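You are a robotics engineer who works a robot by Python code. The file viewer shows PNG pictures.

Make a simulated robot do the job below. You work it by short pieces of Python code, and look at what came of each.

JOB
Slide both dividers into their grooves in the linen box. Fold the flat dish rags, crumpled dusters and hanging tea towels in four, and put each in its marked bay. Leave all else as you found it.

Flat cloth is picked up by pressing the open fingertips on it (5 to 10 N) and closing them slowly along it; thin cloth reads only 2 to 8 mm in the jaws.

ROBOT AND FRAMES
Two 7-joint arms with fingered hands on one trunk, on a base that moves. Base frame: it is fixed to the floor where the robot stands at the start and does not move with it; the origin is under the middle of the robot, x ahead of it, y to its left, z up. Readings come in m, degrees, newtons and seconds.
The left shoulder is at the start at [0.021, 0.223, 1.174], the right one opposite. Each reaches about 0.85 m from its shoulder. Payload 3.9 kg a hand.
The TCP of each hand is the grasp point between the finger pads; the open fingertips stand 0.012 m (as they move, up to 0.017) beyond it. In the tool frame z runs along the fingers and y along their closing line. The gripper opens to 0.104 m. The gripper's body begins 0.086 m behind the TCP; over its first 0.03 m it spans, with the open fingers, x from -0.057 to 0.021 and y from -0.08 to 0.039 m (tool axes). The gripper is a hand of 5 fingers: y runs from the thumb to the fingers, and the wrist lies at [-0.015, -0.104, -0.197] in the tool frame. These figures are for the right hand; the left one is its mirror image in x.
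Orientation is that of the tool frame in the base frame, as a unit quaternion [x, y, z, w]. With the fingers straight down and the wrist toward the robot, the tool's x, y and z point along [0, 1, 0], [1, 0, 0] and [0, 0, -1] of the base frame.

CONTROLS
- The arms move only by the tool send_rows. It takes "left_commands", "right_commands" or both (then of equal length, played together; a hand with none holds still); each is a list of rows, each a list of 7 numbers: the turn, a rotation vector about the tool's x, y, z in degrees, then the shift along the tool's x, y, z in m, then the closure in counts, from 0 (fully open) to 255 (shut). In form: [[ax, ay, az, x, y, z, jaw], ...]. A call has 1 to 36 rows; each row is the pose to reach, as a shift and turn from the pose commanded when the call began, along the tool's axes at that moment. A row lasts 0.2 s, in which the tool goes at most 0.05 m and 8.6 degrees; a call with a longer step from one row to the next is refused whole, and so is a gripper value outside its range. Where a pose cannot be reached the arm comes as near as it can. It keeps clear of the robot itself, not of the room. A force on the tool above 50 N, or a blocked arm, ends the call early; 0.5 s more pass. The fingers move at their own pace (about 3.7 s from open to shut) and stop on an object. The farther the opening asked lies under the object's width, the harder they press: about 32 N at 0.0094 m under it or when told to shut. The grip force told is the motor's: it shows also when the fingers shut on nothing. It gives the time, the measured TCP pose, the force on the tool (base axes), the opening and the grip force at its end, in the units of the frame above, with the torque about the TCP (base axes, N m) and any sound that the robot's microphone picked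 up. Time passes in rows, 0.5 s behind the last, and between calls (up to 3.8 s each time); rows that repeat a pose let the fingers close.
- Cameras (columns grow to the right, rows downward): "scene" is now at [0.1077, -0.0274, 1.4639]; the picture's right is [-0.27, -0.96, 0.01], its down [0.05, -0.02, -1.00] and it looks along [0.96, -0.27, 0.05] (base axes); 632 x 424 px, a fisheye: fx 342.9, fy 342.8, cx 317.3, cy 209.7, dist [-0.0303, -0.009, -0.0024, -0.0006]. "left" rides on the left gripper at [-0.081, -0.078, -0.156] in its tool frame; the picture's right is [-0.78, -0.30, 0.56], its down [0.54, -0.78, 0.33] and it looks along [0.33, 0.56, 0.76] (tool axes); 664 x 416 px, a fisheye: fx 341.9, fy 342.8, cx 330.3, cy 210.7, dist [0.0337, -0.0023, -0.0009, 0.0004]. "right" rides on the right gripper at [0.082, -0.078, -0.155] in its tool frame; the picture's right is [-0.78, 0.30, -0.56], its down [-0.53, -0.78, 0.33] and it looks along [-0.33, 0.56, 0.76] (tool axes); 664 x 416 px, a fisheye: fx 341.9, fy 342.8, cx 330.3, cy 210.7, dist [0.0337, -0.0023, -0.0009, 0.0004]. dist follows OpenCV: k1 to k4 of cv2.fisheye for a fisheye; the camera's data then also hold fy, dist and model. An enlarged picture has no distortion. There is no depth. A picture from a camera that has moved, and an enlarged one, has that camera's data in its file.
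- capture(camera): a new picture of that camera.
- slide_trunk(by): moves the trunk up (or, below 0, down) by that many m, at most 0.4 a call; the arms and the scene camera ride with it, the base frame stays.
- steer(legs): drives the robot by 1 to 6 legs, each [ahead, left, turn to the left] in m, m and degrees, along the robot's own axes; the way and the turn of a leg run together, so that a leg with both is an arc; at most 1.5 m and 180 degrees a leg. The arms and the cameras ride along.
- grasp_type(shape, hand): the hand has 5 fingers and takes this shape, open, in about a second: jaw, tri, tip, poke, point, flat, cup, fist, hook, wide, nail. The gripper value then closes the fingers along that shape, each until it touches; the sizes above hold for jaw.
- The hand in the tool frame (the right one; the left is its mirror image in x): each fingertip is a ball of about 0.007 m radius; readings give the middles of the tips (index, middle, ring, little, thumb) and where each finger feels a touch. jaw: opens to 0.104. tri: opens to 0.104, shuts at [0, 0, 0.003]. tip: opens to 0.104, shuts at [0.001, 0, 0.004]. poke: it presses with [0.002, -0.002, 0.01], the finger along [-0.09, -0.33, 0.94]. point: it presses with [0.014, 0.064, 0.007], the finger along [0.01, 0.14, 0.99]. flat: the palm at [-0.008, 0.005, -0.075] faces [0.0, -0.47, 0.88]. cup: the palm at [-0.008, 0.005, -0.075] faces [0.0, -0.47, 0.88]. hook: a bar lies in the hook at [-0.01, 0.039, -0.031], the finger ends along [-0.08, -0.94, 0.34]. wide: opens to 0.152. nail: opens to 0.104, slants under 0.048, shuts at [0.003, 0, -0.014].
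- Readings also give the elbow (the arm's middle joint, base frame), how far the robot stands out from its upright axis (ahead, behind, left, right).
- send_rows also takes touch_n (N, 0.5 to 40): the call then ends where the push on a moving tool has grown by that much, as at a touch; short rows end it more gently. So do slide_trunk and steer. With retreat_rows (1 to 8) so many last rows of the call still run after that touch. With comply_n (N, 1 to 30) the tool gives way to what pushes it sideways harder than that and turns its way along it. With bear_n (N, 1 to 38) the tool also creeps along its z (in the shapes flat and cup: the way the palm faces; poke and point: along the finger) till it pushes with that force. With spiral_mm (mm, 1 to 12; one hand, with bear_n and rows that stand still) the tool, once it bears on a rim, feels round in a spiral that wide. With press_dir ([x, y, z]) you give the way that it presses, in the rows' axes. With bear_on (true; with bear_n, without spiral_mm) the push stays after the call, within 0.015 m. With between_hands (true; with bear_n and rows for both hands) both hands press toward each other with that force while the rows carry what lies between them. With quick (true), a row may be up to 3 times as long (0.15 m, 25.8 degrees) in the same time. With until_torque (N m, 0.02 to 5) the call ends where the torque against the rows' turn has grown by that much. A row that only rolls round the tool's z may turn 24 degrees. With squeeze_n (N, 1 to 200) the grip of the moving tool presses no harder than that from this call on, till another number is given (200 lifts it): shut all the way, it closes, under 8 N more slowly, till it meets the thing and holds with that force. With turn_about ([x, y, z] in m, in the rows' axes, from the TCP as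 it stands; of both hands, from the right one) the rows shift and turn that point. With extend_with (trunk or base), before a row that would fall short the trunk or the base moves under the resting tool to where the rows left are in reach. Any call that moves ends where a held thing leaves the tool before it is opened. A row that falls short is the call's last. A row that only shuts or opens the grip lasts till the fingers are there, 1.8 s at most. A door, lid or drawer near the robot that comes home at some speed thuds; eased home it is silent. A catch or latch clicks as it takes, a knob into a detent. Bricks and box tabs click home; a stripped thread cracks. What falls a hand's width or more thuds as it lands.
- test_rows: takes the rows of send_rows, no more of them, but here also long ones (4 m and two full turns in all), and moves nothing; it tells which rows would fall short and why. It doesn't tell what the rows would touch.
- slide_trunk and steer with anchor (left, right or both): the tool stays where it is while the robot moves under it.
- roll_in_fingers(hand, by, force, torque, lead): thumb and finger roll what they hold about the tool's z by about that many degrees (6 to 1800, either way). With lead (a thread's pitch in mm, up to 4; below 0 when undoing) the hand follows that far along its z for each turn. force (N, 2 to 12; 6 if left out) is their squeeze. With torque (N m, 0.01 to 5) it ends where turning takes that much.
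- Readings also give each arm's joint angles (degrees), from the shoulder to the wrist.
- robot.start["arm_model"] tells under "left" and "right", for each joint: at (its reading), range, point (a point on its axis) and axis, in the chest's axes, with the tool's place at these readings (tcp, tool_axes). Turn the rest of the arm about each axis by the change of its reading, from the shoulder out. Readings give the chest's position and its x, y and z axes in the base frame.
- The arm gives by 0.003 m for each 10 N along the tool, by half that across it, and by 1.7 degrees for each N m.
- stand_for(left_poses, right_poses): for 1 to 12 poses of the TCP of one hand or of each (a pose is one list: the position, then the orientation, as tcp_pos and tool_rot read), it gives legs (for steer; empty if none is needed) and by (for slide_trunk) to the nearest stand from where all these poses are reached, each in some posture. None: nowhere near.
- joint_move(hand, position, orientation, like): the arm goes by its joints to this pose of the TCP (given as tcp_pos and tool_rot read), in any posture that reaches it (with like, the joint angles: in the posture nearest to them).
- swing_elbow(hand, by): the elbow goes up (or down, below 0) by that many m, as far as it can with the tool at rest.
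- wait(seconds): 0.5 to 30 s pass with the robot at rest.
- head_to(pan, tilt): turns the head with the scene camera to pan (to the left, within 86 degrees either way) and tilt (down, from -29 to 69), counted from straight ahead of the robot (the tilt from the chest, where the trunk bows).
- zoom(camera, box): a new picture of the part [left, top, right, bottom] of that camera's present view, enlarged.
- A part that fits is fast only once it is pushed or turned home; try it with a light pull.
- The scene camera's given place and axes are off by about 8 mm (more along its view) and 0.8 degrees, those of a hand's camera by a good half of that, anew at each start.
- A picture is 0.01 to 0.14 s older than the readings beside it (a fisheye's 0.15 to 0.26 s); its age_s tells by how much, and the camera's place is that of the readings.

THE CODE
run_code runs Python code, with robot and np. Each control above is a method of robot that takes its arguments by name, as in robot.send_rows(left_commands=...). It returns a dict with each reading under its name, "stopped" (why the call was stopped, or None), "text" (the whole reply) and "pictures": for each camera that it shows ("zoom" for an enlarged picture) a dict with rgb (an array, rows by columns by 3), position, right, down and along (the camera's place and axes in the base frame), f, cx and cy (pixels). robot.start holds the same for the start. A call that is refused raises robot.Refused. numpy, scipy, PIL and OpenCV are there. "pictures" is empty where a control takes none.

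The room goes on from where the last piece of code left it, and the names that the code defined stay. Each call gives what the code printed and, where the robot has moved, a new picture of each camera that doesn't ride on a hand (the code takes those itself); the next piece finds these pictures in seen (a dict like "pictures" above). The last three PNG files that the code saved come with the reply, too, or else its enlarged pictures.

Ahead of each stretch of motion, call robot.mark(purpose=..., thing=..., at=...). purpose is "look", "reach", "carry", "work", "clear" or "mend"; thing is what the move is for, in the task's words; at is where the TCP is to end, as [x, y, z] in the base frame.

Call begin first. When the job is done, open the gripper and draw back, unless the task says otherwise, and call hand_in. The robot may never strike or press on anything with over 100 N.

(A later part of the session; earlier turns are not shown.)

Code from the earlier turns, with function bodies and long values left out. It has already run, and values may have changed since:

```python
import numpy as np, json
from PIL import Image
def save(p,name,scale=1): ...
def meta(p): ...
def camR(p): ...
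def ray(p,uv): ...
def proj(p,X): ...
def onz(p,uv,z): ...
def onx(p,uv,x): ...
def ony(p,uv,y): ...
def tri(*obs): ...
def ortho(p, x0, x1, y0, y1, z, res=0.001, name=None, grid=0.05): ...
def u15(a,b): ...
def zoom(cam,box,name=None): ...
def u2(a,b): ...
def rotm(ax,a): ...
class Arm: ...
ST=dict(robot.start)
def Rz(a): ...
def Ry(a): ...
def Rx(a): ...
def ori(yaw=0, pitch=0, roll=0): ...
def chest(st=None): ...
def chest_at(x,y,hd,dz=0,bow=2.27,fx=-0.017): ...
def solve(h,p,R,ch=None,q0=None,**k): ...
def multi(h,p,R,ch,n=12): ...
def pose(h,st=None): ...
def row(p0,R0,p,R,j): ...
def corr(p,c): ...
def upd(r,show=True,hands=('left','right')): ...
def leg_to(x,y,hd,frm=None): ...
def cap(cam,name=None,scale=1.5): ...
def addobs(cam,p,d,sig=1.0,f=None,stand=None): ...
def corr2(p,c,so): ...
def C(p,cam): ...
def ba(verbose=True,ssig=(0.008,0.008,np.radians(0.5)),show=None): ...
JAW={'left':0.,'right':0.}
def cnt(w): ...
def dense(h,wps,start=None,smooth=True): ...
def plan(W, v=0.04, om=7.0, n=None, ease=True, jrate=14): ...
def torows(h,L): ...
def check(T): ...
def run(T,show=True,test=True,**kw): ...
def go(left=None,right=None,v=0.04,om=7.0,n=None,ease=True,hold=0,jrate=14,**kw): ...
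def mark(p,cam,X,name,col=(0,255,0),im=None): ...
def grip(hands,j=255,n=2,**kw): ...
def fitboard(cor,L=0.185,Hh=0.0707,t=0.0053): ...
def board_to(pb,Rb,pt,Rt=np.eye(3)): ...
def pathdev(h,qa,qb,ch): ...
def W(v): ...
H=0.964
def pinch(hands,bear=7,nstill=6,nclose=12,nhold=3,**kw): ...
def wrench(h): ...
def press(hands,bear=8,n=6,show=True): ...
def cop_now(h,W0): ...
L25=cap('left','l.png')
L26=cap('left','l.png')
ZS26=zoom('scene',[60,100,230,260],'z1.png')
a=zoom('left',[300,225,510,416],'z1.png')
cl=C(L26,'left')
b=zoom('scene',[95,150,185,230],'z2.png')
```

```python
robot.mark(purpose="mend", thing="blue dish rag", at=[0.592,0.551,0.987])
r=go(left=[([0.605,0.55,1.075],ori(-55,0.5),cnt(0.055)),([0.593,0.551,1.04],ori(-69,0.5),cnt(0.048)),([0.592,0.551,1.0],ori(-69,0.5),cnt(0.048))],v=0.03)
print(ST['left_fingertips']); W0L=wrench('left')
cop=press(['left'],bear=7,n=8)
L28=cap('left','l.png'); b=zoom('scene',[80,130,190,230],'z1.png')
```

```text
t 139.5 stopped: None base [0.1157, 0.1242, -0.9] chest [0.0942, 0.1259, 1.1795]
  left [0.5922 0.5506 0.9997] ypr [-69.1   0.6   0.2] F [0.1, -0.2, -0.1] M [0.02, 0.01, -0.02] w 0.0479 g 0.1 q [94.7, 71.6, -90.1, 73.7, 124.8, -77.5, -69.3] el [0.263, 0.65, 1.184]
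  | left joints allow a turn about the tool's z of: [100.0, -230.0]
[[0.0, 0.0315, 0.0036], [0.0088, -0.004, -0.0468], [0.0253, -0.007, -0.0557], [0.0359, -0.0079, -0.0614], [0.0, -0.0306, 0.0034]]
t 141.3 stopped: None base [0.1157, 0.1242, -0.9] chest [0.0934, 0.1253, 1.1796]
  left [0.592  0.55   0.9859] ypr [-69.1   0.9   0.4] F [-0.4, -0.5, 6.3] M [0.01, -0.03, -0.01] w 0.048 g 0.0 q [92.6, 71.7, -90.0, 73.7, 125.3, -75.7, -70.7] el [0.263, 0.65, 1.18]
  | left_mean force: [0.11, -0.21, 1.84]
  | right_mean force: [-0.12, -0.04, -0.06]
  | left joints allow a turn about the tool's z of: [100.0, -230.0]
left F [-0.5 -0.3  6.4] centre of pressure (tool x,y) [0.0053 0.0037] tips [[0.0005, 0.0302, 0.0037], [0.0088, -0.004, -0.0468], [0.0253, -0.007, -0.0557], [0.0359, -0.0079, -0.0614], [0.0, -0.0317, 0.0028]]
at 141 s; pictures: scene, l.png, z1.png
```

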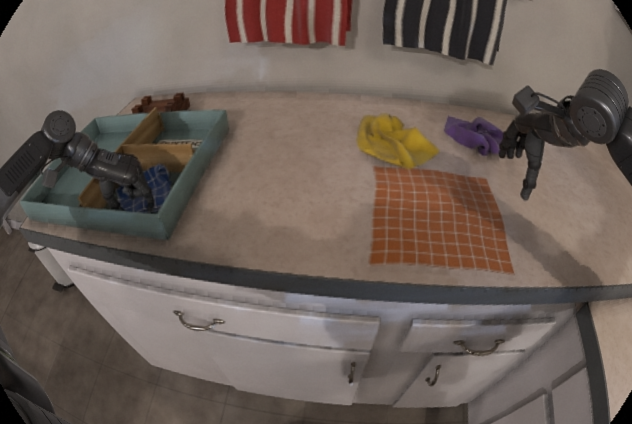

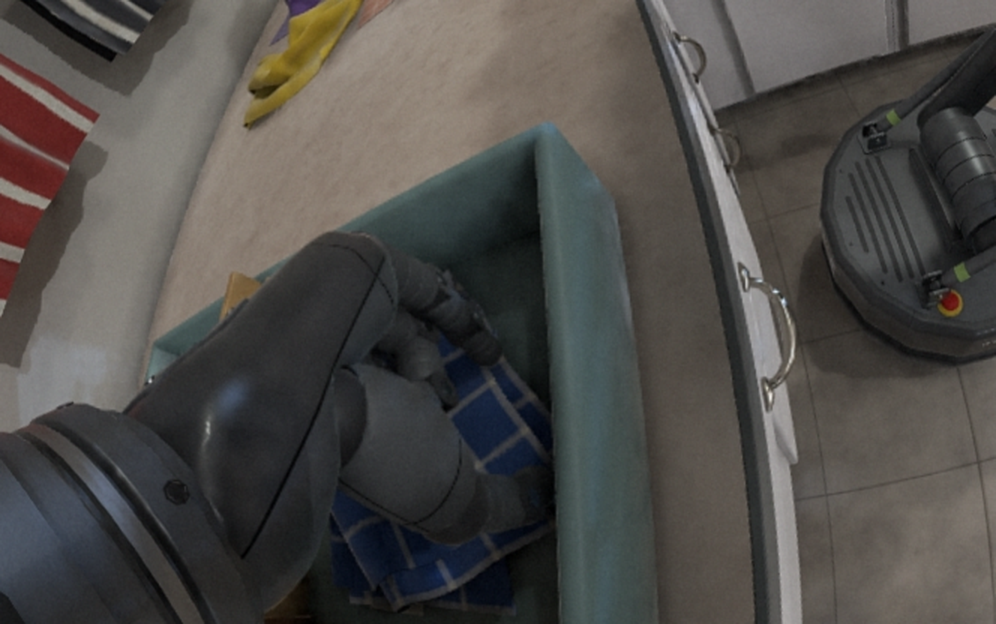

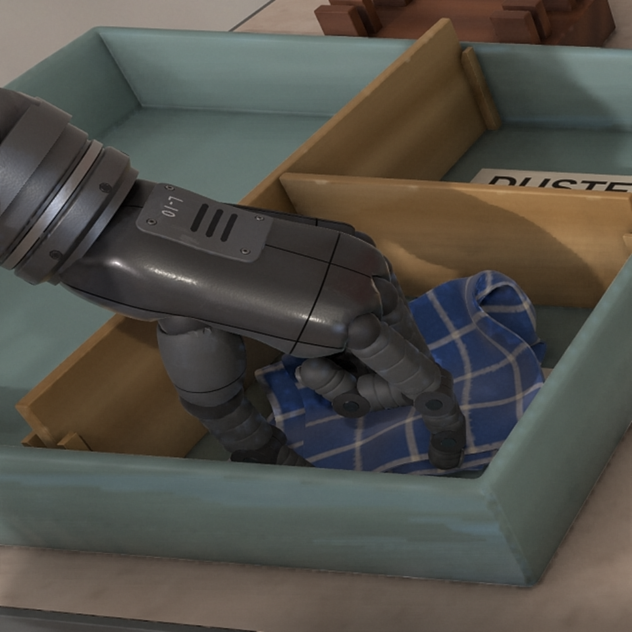

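```python
r=pinch(['left'],bear=8,nstill=1,nclose=11,nhold=2)
L29=cap('left','l.png'); b=zoom('scene',[80,130,190,230],'z1.png')
```

```text
t 148.0 stopped: None base [0.1157, 0.1242, -0.9] chest [0.093, 0.1251, 1.1795]
  left [0.5915 0.5487 0.9832] ypr [-69.1   0.9   0.3] F [-3.1, 12.4, 5.8] M [0.09, 0.08, 0.01] w 0.0072 g 31.9 q [92.0, 71.7, -89.8, 73.9, 125.2, -75.4, -70.8] el [0.263, 0.65, 1.179]
  | left_mean force: [-0.52, -0.17, 7.52]
  | left_touch: [[-0.0033, 0.0083, 0.0113], -, -, -, [-0.0018, -0.0091, 0.0097]]
  | right_mean force: [-0.04, -0.02, 0.0]
  | left joints allow a turn about the tool's z of: [100.0, -230.0]
left tips [[-0.0016, 0.006, 0.0017], [0.0081, -0.0037, -0.0575], [0.0247, -0.0038, -0.0645], [0.0371, -0.0061, -0.0699], [0.001, -0.0059, 0.0014]]
at 149 s; pictures: scene, l.png, z1.png
```

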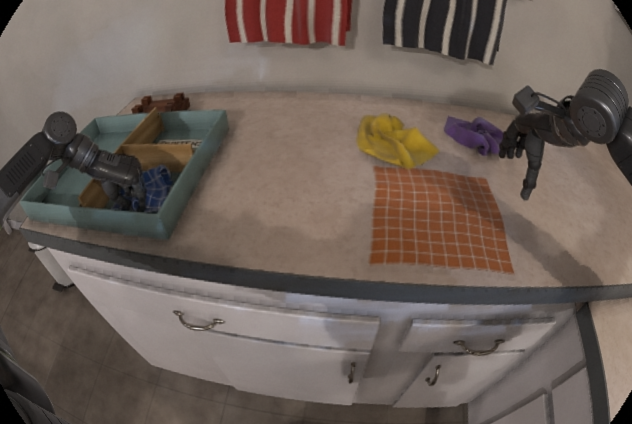

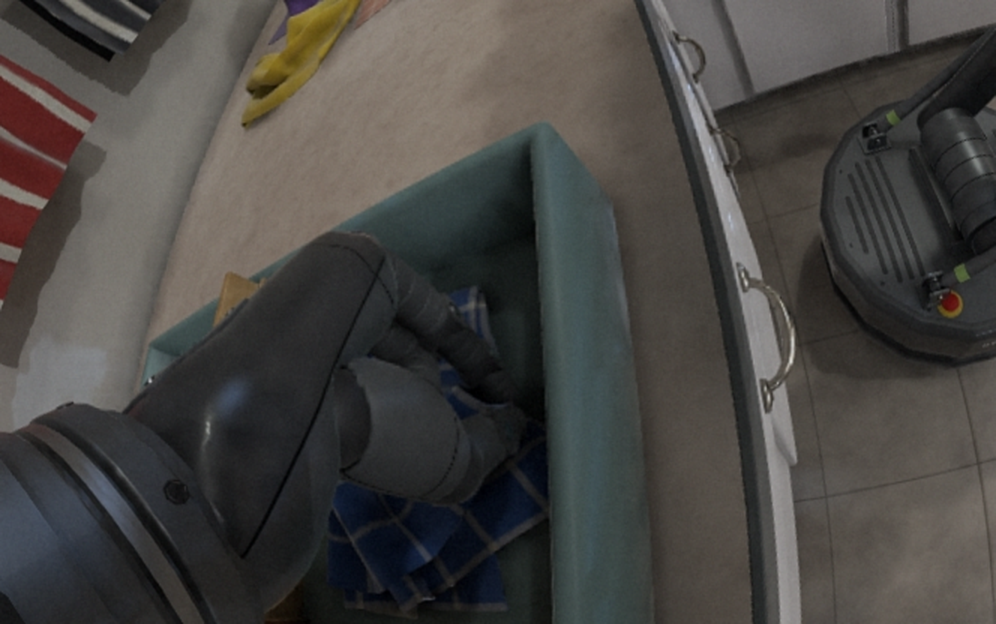

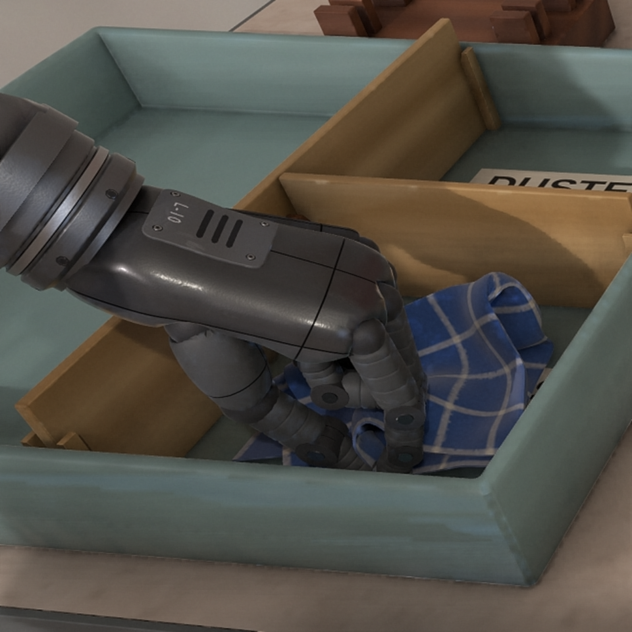

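```python
robot.mark(purpose="mend", thing="blue dish rag", at=[0.63,0.41,1.27])
p,R=pose('left')
r=go(left=[(p+[0.003,0.001,0.04],R),([0.62,0.55,1.16],ori(-60)),([0.63,0.53,1.255],ori(-35)),([0.63,0.41,1.27],ori(0))],v=0.035)
L30=cap('left','l.png'); R30=cap('right','r.png'); S30=cap('scene','s.png',2)
```

```text
t 153.3 stopped: None base [0.1157, 0.1242, -0.9] chest [0.0945, 0.1251, 1.1791]
  left [0.6319 0.4106 1.2645] ypr [-0.2 -0.4  0.2] F [0.3, -0.2, -0.5] M [0.02, 0.01, 0.0] w 0.004 g 32.2 q [130.8, 50.6, -93.7, 85.6, 90.9, -88.4, 35.4] el [0.316, 0.585, 1.317]
  | left joints allow a turn about the tool's z of: [90.0, -100.0]
at 154 s; pictures: scene, l.png, r.png, s.png
```

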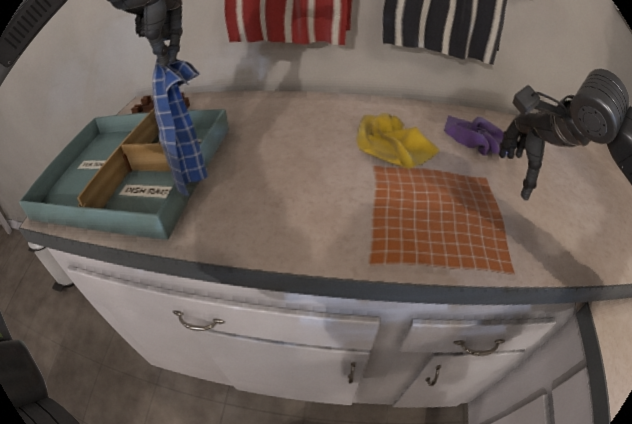

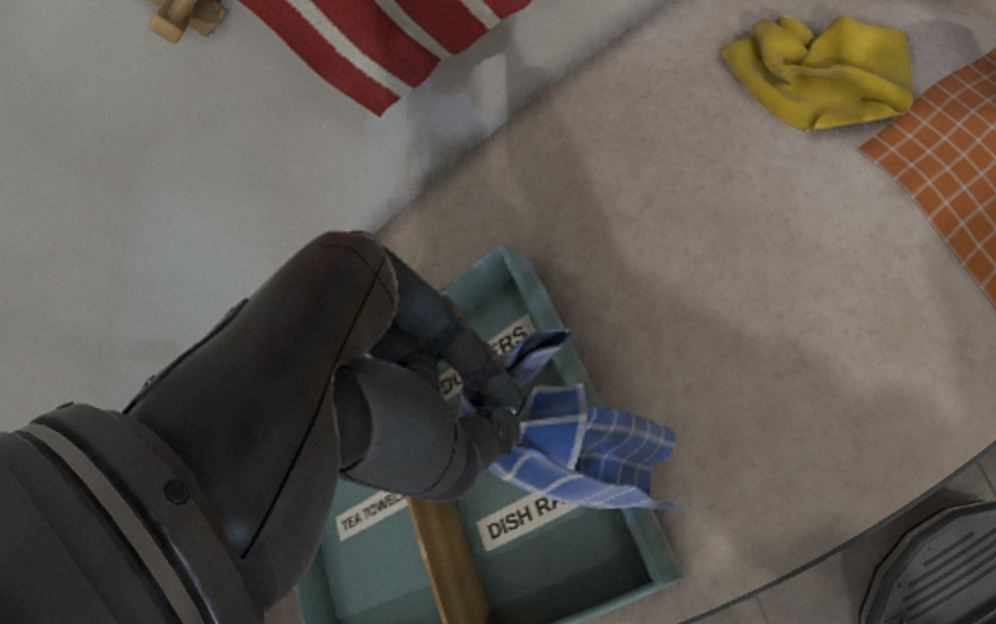

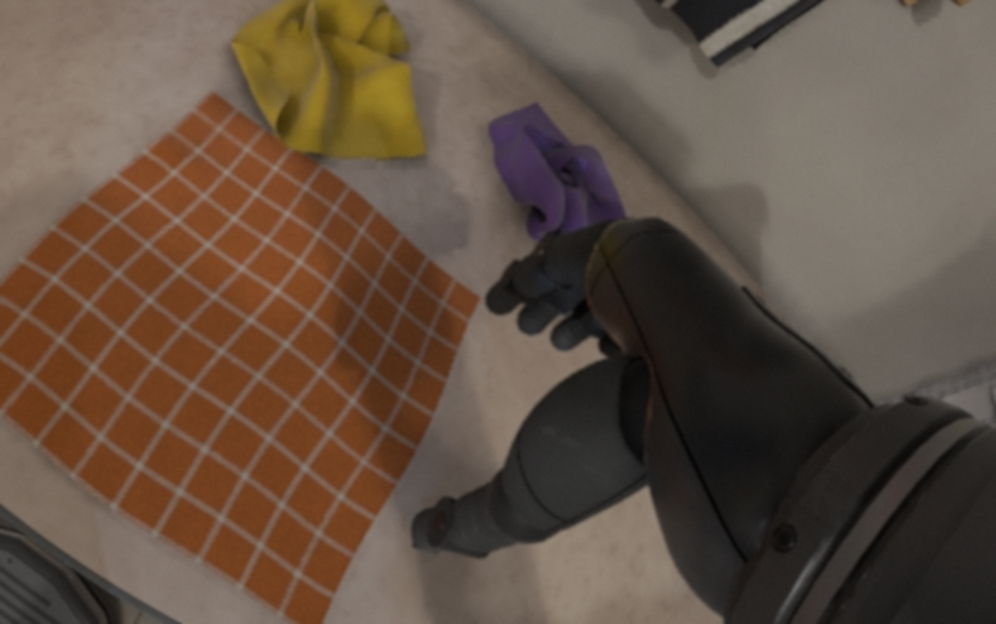

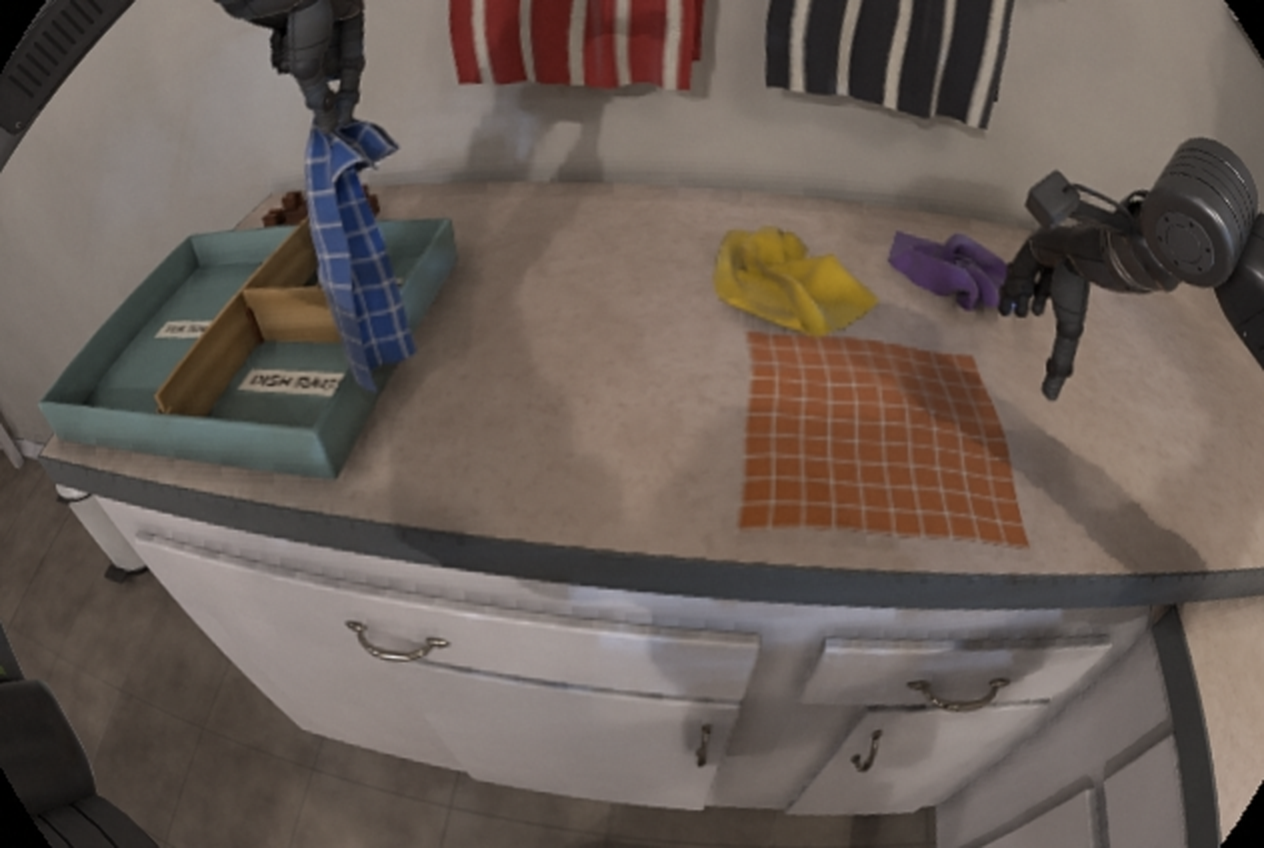

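```python
def tst(L=None,R_=None):
    kw={}
    if L is not None: kw['left_commands']=torows('left',[(np.array(w[0],float),w[1],JAW['left']) for w in L])
    if R_ is not None: kw['right_commands']=torows('right',[(np.array(w[0],float),w[1],JAW['right']) for w in R_])
    t=robot.test_rows(**kw)['text']; return ' / '.join(l for l in t.split('\n') if 'fingertips' not in l)
print(ori(0,0,20)[:,2])
for d in (0.08,0.09,0.10,0.12):
    print('opp',d,tst([([0.60,0.26,1.1],ori(-90)),([0.60,0.26,0.98],ori(-90))],[([0.6+d,0.0,1.1],ori(60)),([0.60+d,0.26,0.98],ori(90))]))
    for ro in (15,25):
        print('side',d,ro,tst([([0.66,0.3,1.1],ori(0,0,-ro)),([0.66,0.2+d/2,0.98],ori(0,0,-ro))],[([0.66,0.05,1.1],ori(0,0,ro)),([0.66,0.2-d/2,0.98],ori(0,0,ro))]))
```

```text
[ 0.      0.342  -0.9397]
opp 0.08 every row is in reach
side 0.08 15 every row is in reach
side 0.08 25 every row is in reach
opp 0.09 every row is in reach
side 0.09 15 every row is in reach
side 0.09 25 every row is in reach
opp 0.1 right hand would fall short: row 2 (row 2: the arm is stretched; short by 0.011 m and 1.0 degrees; the last pose is in reach with the trunk moved by -0.05 m; with extend_with the robot looks for a place from which the rows are in reach)
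side 0.1 15 every row is in reach
side 0.1 25 every row is in reach
opp 0.12 right hand would fall short: row 2 (row 2: the arm is stretched; short by 0.046 m and 5.0 degrees; the last pose is in reach with the trunk moved by -0.15 m; with extend_with the robot looks for a place from which the rows are in reach)
side 0.12 15 every row is in reach
side 0.12 25 every row is in reach
at 154 s; pictures: scene
```

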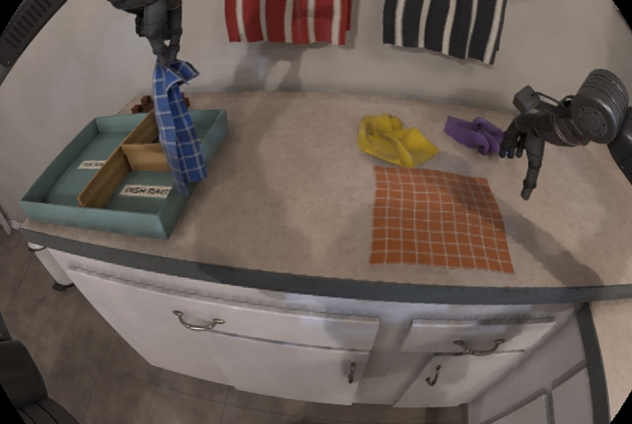

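```python
print(tri((C(S30,'scene'),u2(372,388)),(C(L30,'left'),u15(687,506))),tri((C(S30,'scene'),u2(413,352)),(C(L30,'left'),u15(675,440))))
robot.mark(purpose="mend", thing="blue dish rag", at=[0.64,0.145,0.985])
xs=0.64
r=go(left=[([xs,0.405,1.215],ori(0,0,5)),([xs,0.375,1.19],ori(0,0,8)),([xs,0.31,1.172],ori(0,0,12)),([xs,0.24,1.125],ori(0,0,12)),([xs,0.18,1.05],ori(0,0,10)),([xs,0.148,0.99],ori(0,0,5))],v=0.028)
L31=cap('left','l.png'); R31=cap('right','r.png'); ZS31=zoom('scene',[170,110,400,300])
ortho(C(ZS31,'scene'),0.48,0.80,0.05,0.46,H+0.006,res=0.0005,name='o.png');
```

```text
(array([0.5912, 0.413 , 1.041 ]), [0.0026, 0.0026]) (array([0.642 , 0.3971, 1.0397]), [0.0002, 0.0002])
t 159.0 stopped: None base [0.1157, 0.1242, -0.9] chest [0.0948, 0.1236, 1.18]
  left [0.6415 0.148  0.9895] ypr [0.1 0.3 5.2] F [0.5, -0.3, -0.1] M [0.04, 0.06, 0.02] w 0.004 g 32.3 q [105.8, 18.8, -105.6, 97.5, 63.1, -76.2, 84.1] el [0.446, 0.43, 1.2489]
  | left joints allow a turn about the tool's z of: [150.0, -110.0]
at 159 s; pictures: scene, l.png, r.png, o.png
```

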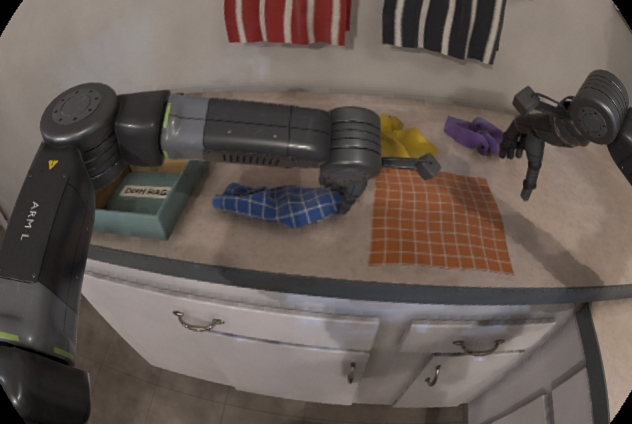

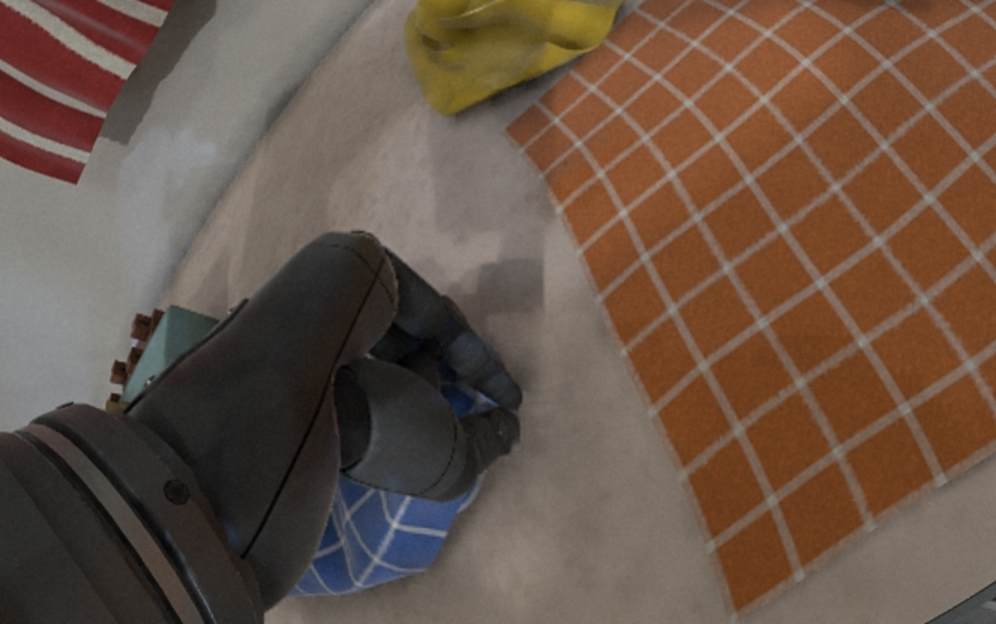

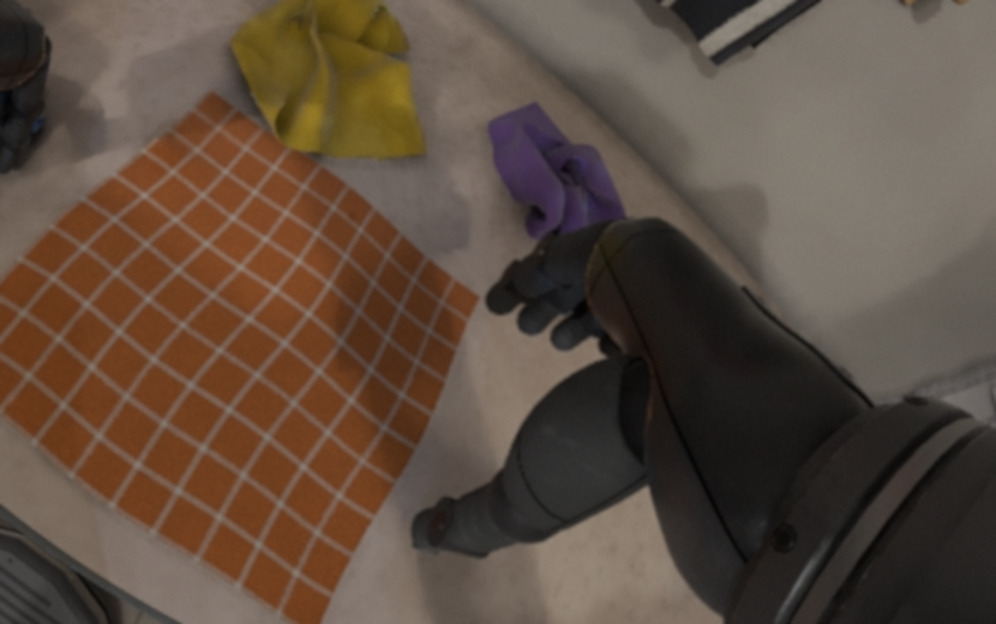

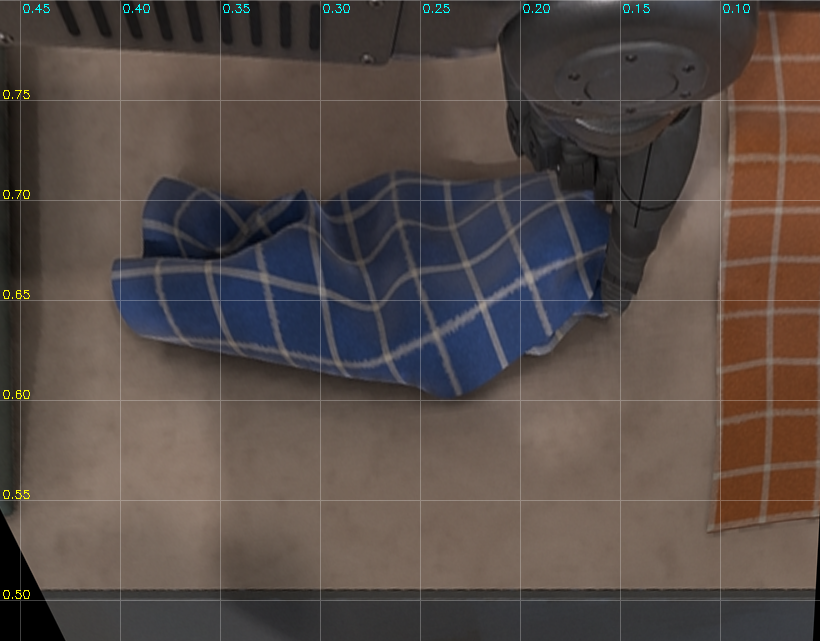

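```python
robot.mark(purpose="mend", thing="blue dish rag", at=[0.64,0.33,1.12])
p,R=pose('left'); j=cnt(0.05); JAW['left']=j
T=plan({'left':[(p+[0,-0.008,0.045],ori(0,0,3),cnt(0.06)),([0.635,0.24,1.11],ori(-10),cnt(0.07)),([0.63,0.39,1.11],ori(-10),cnt(0.07))]},v=0.04)
T['left']=[(p,R,j)]+T['left']
r=run(T)
L32=cap('left','l.png'); ZS32=zoom('scene',[190,140,380,280],'z1.png')
ortho(C(ZS32,'scene'),0.48,0.80,0.05,0.46,H+0.006,res=0.0005,name='o.png');
```

```text
t 163.3 stopped: None base [0.1157, 0.1242, -0.9] chest [0.0944, 0.1251, 1.179]
  left [0.6294 0.3899 1.1098] ypr [-9.7 -0.1 -0.3] F [0.2, 0.0, -0.4] M [-0.01, 0.0, -0.02] w 0.0742 g 0.0 q [116.2, 60.4, -97.4, 104.2, 83.2, -70.2, 37.6] el [0.305, 0.62, 1.249]
  | left joints allow a turn about the tool's z of: [120.0, -150.0]
at 163 s; pictures: scene, l.png, z1.png, o.png
```

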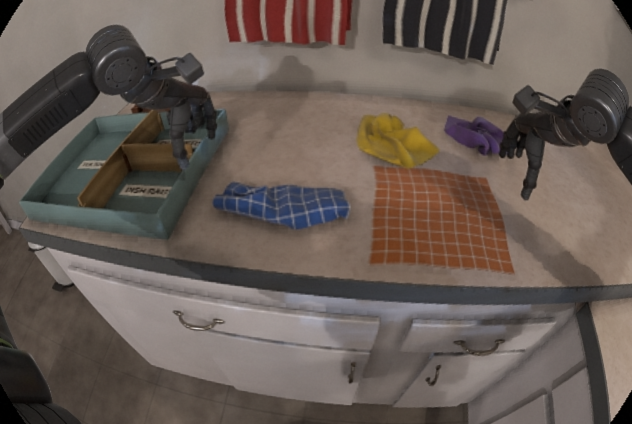

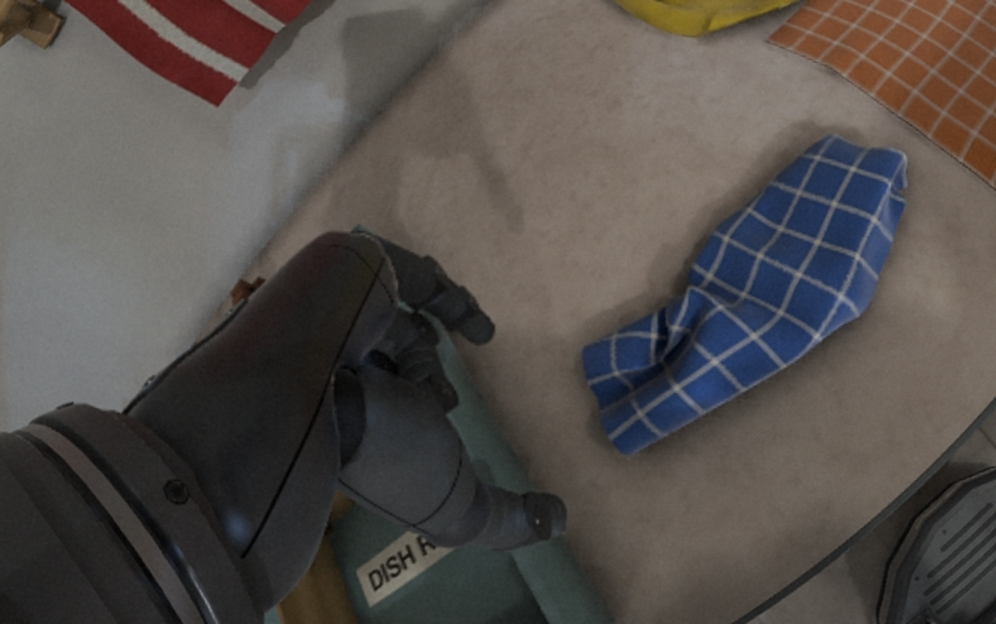

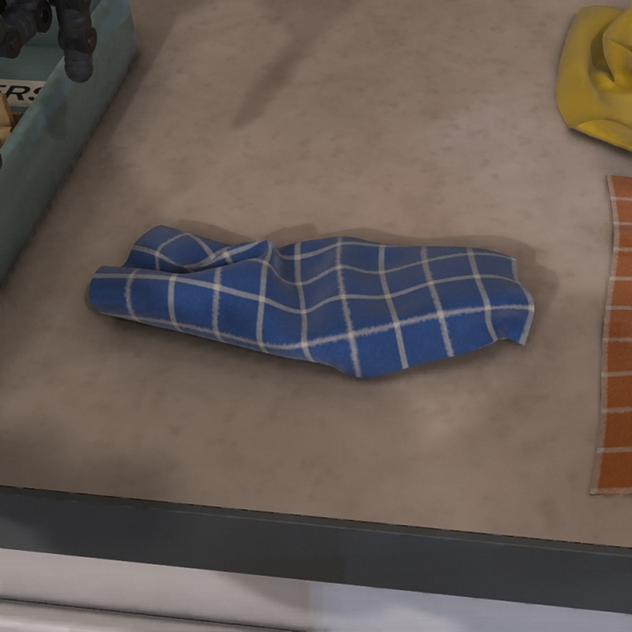

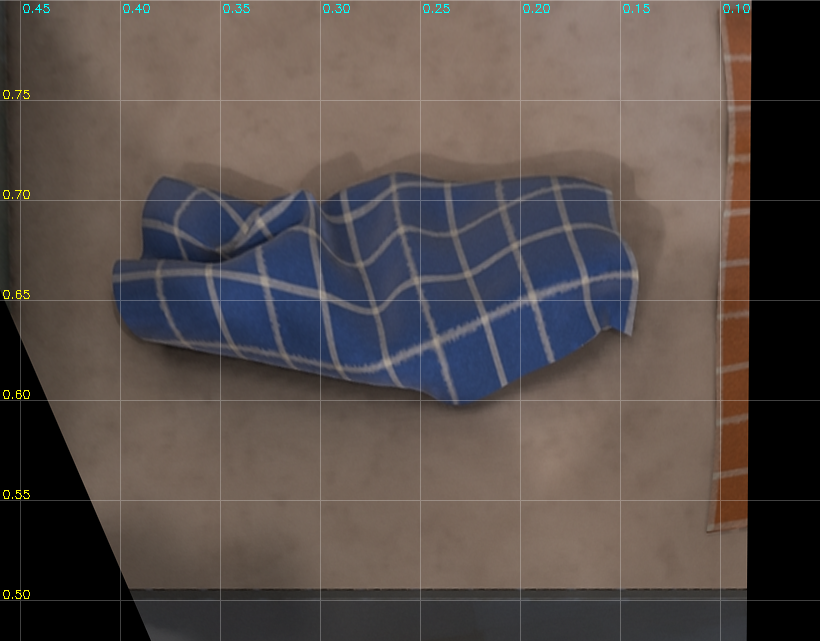

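```python
a=zoom('left',[375,75,625,315],'z1.png'); b=zoom('scene',[205,150,360,250],'z2.png')
```

```text
at 163 s; pictures: z1.png, z2.png
```

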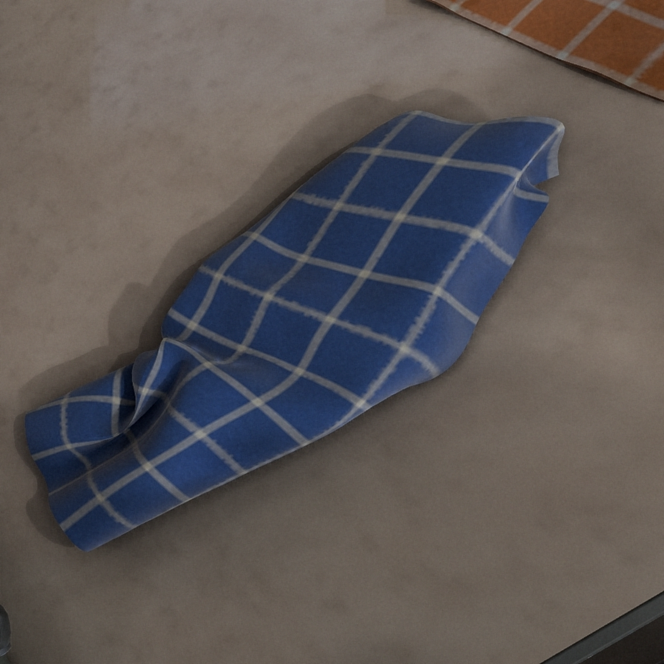

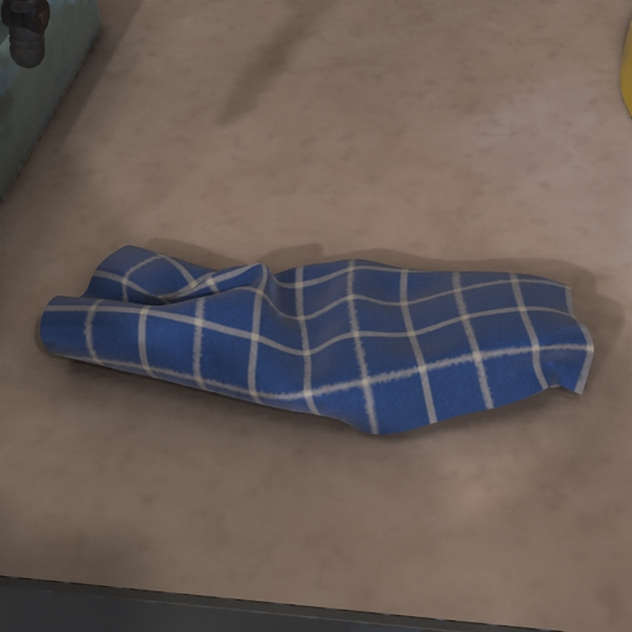

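```python
for nm,sb,la in [('L top corner',(128,246),(25,415)),('L l6',(97,274),(35,457)),('L l5x1',(160,257),(66,400)),('L l6x1',(126,277),(68,446)),('L l8',(45,309),(63,527)),('L l8x1',(92,310),(98,498)),('peak',(263,264),(163,339)),
  ('R l6 end',(570,287),(414,111)),('R l6x1',(515,281),(376,153)),('R l7x1',(523,309),(441,161)),('R l8x1',(536,347),(521,170)),('R l8 end',(591,349),(562,124)),('R corner',(581,394),(557,174)),('mid l8',(367,382),(405,349)),('mid l6',(353,297),(269,296))]:
    print(nm,tri((C(b,'scene'),sb),(C(a,'left'),la)))
```

```text
L top corner (array([0.6991, 0.3728, 0.98  ]), [0.0, 0.0])
L l6 (array([0.6767, 0.3816, 0.9798]), [0.0003, 0.0003])
L l5x1 (array([0.6863, 0.3508, 0.986 ]), [0.0009, 0.0009])
L l6x1 (array([0.6662, 0.3627, 0.9884]), [0.0009, 0.0009])
L l8 (array([0.6329, 0.3873, 0.9959]), [0.0004, 0.0004])
L l8x1 (array([0.6332, 0.3657, 0.997 ]), [0.0001, 0.0001])
peak (array([0.6728, 0.2965, 0.9973]), [0.0003, 0.0003])
R l6 end (array([0.6852, 0.1541, 0.9862]), [0.0004, 0.0004])
R l6x1 (array([0.6783, 0.1795, 0.9929]), [0.0008, 0.0008])
R l7x1 (array([0.6547, 0.1735, 0.9976]), [0.0005, 0.0005])
R l8x1 (array([0.6311, 0.1651, 0.9982]), [0.0004, 0.0004])
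R l8 end (array([0.637 , 0.1415, 0.9938]), [0.0001, 0.0001])
R corner (array([0.6309, 0.1447, 0.9711]), [0.0002, 0.0002])
mid l8 (array([0.6076, 0.2364, 0.991 ]), [0.0007, 0.0007])
mid l6 (array([0.6584, 0.2519, 0.9934]), [0.0008, 0.0008])
at 163 s; pictures: none, as the robot has not moved
```

```python
robot.mark(purpose="mend", thing="blue dish rag", at=[0.692,0.361,0.978])
r=upd(robot.grasp_type(shape='tip',hand='right'),False); JAW['right']=0
r=go(left=[([0.66,0.375,1.08],ori(-12,0.5),cnt(0.05)),([0.691,0.361,1.03],ori(-12,0.5),cnt(0.032)),([0.691,0.361,0.99],ori(-12,0.5),cnt(0.032))],
     right=[([0.68,0.08,1.08],ori(10,0.5),cnt(0.05)),([0.691,0.172,1.035],ori(12,0.5),cnt(0.032)),([0.691,0.172,0.99],ori(12,0.5),cnt(0.032))],v=0.035)
cop=press(['left','right'],bear=5,n=7)
a=zoom('left',[230,150,480,380]); b=zoom('right',[180,150,430,380]); Image.fromarray(np.hstack([a['rgb'],b['rgb']])).save('z1.png'); zoom('scene',[190,120,380,270],'z2.png');
```

```text
t 169.0 stopped: None base [0.1157, 0.1242, -0.9] chest [0.0949, 0.1266, 1.1825]
  left [0.6915 0.3607 0.9894] ypr [-12.3   0.2   0.1] F [0.3, -0.5, -0.1] M [0.07, 0.04, 0.01] w 0.0298 g 0.1 q [101.3, 51.6, -102.0, 94.9, 72.5, -54.0, 39.3] el [0.356, 0.588, 1.213]
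  right [0.6917 0.172  0.9907] ypr [11.8  0.6 -0.1] F [0.1, -0.1, 0.0] M [0.0, 0.02, 0.0] w 0.0289 g 0.1 q [87.6, 9.1, -82.4, 78.0, 52.7, -74.9, 58.3] el [0.454, -0.136, 1.16]
  | left joints allow a turn about the tool's z of: [110.0, -150.0]
  | right joints allow a turn about the tool's z of: [80.0, -90.0]
t 170.9 stopped: None base [0.1157, 0.1242, -0.9] chest [0.0933, 0.1264, 1.1825]
  left [0.6914 0.3606 0.9787] ypr [-12.3   0.3   0. ] F [-0.2, -0.1, 6.1] M [0.09, 0.18, 0.0] w 0.0302 g 0.0 q [99.9, 51.4, -102.1, 94.5, 71.4, -52.9, 39.8] el [0.358, 0.588, 1.208]
  right [0.6913 0.1717 0.9798] ypr [11.8  0.5 -0. ] F [-0.2, -0.3, 3.6] M [-0.03, 0.11, 0.0] w 0.0315 g 0.1 q [86.4, 9.0, -82.8, 77.6, 51.8, -74.0, 58.4] el [0.454, -0.135, 1.153]
  | left_mean force: [0.13, -0.38, 1.51]
  | right_mean force: [0.15, -0.1, 1.62]
  | left joints allow a turn about the tool's z of: [110.0, -150.0]
  | right joints allow a turn about the tool's z of: [80.0, -90.0]
left F [-0.5  0.4  6.2] centre of pressure (tool x,y) [-0.0017 -0.0227] tips [[-0.0001, 0.0221, 0.0044], [0.0095, -0.0039, -0.0477], [0.025, -0.0074, -0.0546], [0.0356, -0.0076, -0.0621], [0.0008, -0.0238, 0.0026]]
right F [-0.3 -0.2  3.6] centre of pressure (tool x,y) [-0.0031 -0.0262] tips [[-0.0004, 0.0226, 0.0038], [-0.0095, -0.0043, -0.047], [-0.0246, -0.0068, -0.0552], [-0.037, -0.0084, -0.0618], [-0.0007, -0.0238, 0.0031]]
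at 171 s; pictures: scene, z1.png, z2.png
```

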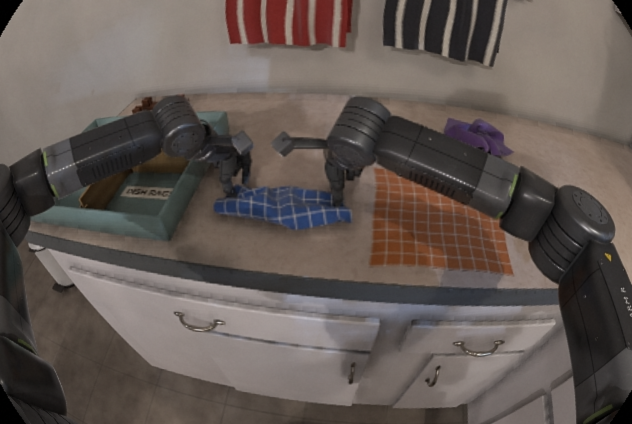

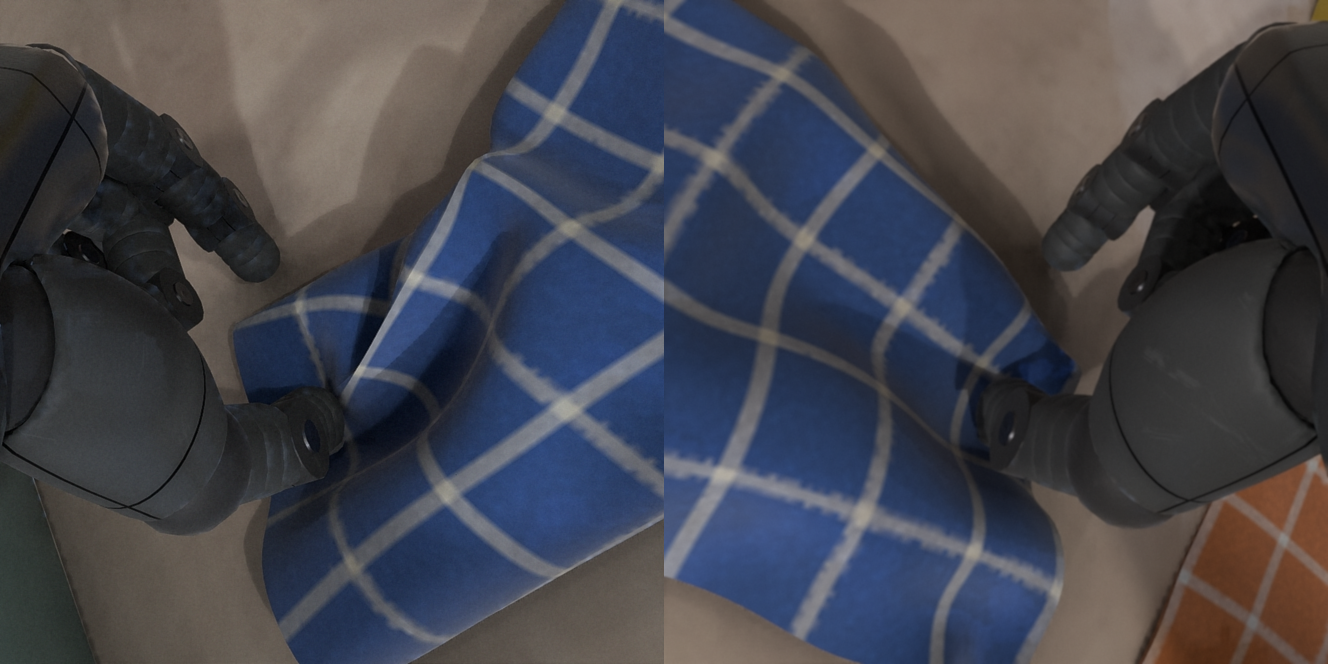

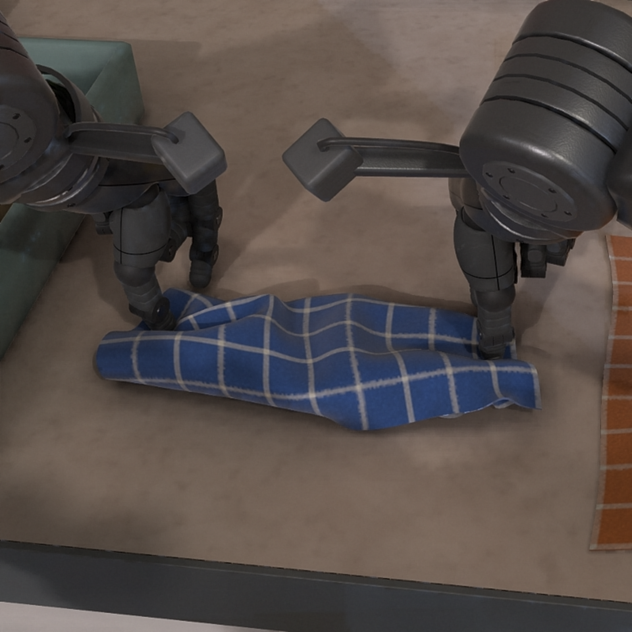

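```python
def pinch(hands,bear=7,nstill=1,nclose=12,nhold=2,dpitch=0,**kw):
    cm={}
    for h in hands:
        dp=dpitch[h] if isinstance(dpitch,dict) else dpitch
        js=[JAW[h]]*nstill+list(np.linspace(JAW[h],255,nclose+1)[1:])+[255]*nhold
        cm[h+'_commands']=[[-dp*min(1,(i+1)/max(nstill,1)),0,0,0,0,0,float(j)] for i,j in enumerate(js)]
    r=robot.send_rows(**cm,bear_n=bear,**kw)
    upd(r,hands=hands)
    for h in hands:
        JAW[h]=255 if not r['stopped'] else cnt(ST[h+'_gripper_width'])
        print(h,'tips',ST[h+'_fingertips'][0],ST[h+'_fingertips'][4])
    return r
r=pinch(['left','right'],bear=5,nstill=2,nclose=8,nhold=1,dpitch=-2.5)
a=zoom('left',[230,150,480,380]); b=zoom('right',[180,150,430,380]); Image.fromarray(np.hstack([a['rgb'],b['rgb']])).save('z1.png'); zoom('scene',[190,120,380,270],'z2.png');
```

```text
t 176.3 stopped: None base [0.1157, 0.1242, -0.9] chest [0.0935, 0.1264, 1.1825]
  left [0.6911 0.361  0.9771] ypr [-12.4  -2.1   0.1] F [0.2, -0.1, 4.7] M [0.0, 0.03, 0.0] w 0.0054 g 31.7 q [99.9, 50.3, -101.8, 92.6, 74.1, -54.8, 37.5] el [0.363, 0.583, 1.209]
  right [0.6907 0.1726 0.9775] ypr [11.8 -2.   0.1] F [-0.5, -0.4, 4.6] M [0.02, 0.04, 0.02] w 0.0063 g 31.8 q [86.4, 7.9, -82.0, 75.1, 54.2, -74.9, 56.2] el [0.454, -0.129, 1.153]
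  | left_mean force: [-0.08, -0.51, 4.74]
  | left_touch: [[-0.005, 0.0069, 0.0112], -, -, -, -]
  | right_mean force: [0.03, -0.09, 4.62]
  | left joints allow a turn about the tool's z of: [100.0, -140.0]
  | right joints allow a turn about the tool's z of: [70.0, -90.0]
left tips [-0.0024, 0.0066, 0.0033] [0.0, -0.0053, 0.001]
right tips [0.0009, 0.006, 0.003] [-0.0007, -0.0059, 0.0014]
at 177 s; pictures: scene, z1.png, z2.png
```

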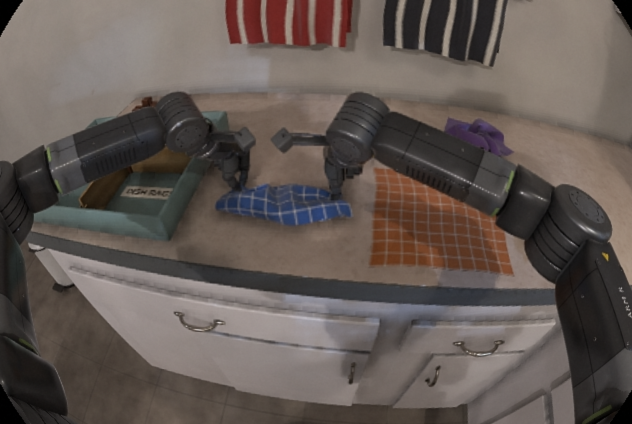

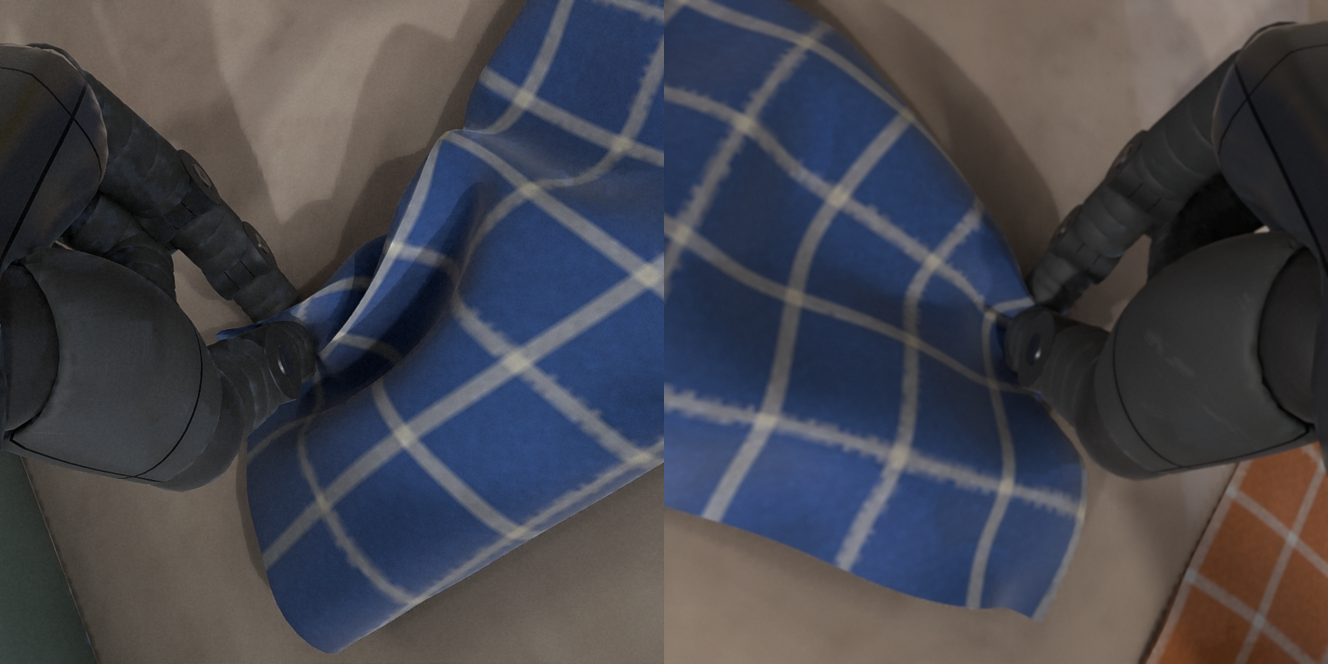

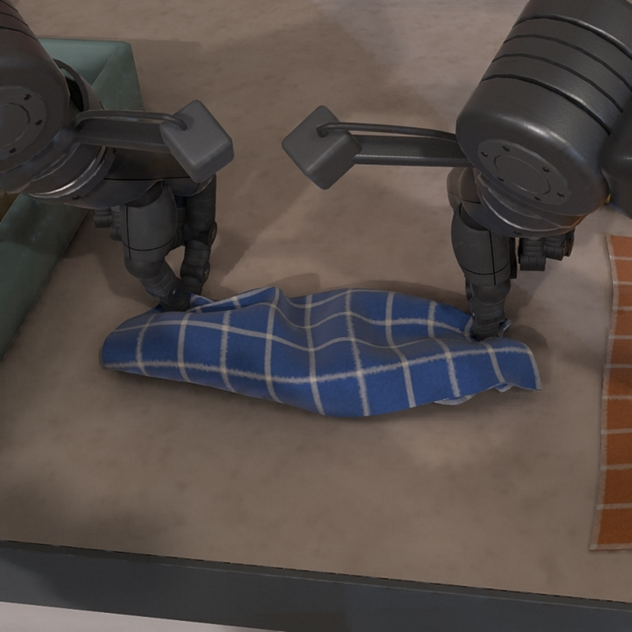

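```python
r=go(left=[([0.69,0.364,1.03],ori(-10,-2)),([0.65,0.374,1.13],ori(-6,-2))],right=[([0.69,0.169,1.03],ori(10,-2)),([0.65,0.158,1.13],ori(6,-2))],v=0.03)
L33=cap('left','l.png'); R33=cap('right','r.png'); ZS33=zoom('scene',[170,60,400,280],'z1.png')
```

```text
t 182.2 stopped: None base [0.1157, 0.1242, -0.9] chest [0.0948, 0.1267, 1.1792]
  left [0.65   0.3744 1.1272] ypr [-6.  -1.9  0.3] F [0.3, -0.5, -0.4] M [0.04, 0.02, -0.02] w 0.0043 g 31.9 q [116.1, 53.5, -95.5, 97.7, 83.2, -74.9, 40.7] el [0.334, 0.596, 1.262]
  right [0.6504 0.1573 1.127 ] ypr [ 6.5 -2.  -0.1] F [0.2, 0.0, -0.2] M [0.01, 0.03, 0.02] w 0.0046 g 32.3 q [100.3, 9.3, -73.6, 81.3, 63.7, -92.6, 60.6] el [0.451, -0.138, 1.231]
  | left joints allow a turn about the tool's z of: [110.0, -130.0]
  | right joints allow a turn about the tool's z of: [80.0, -110.0]
at 183 s; pictures: scene, l.png, r.png, z1.png
```

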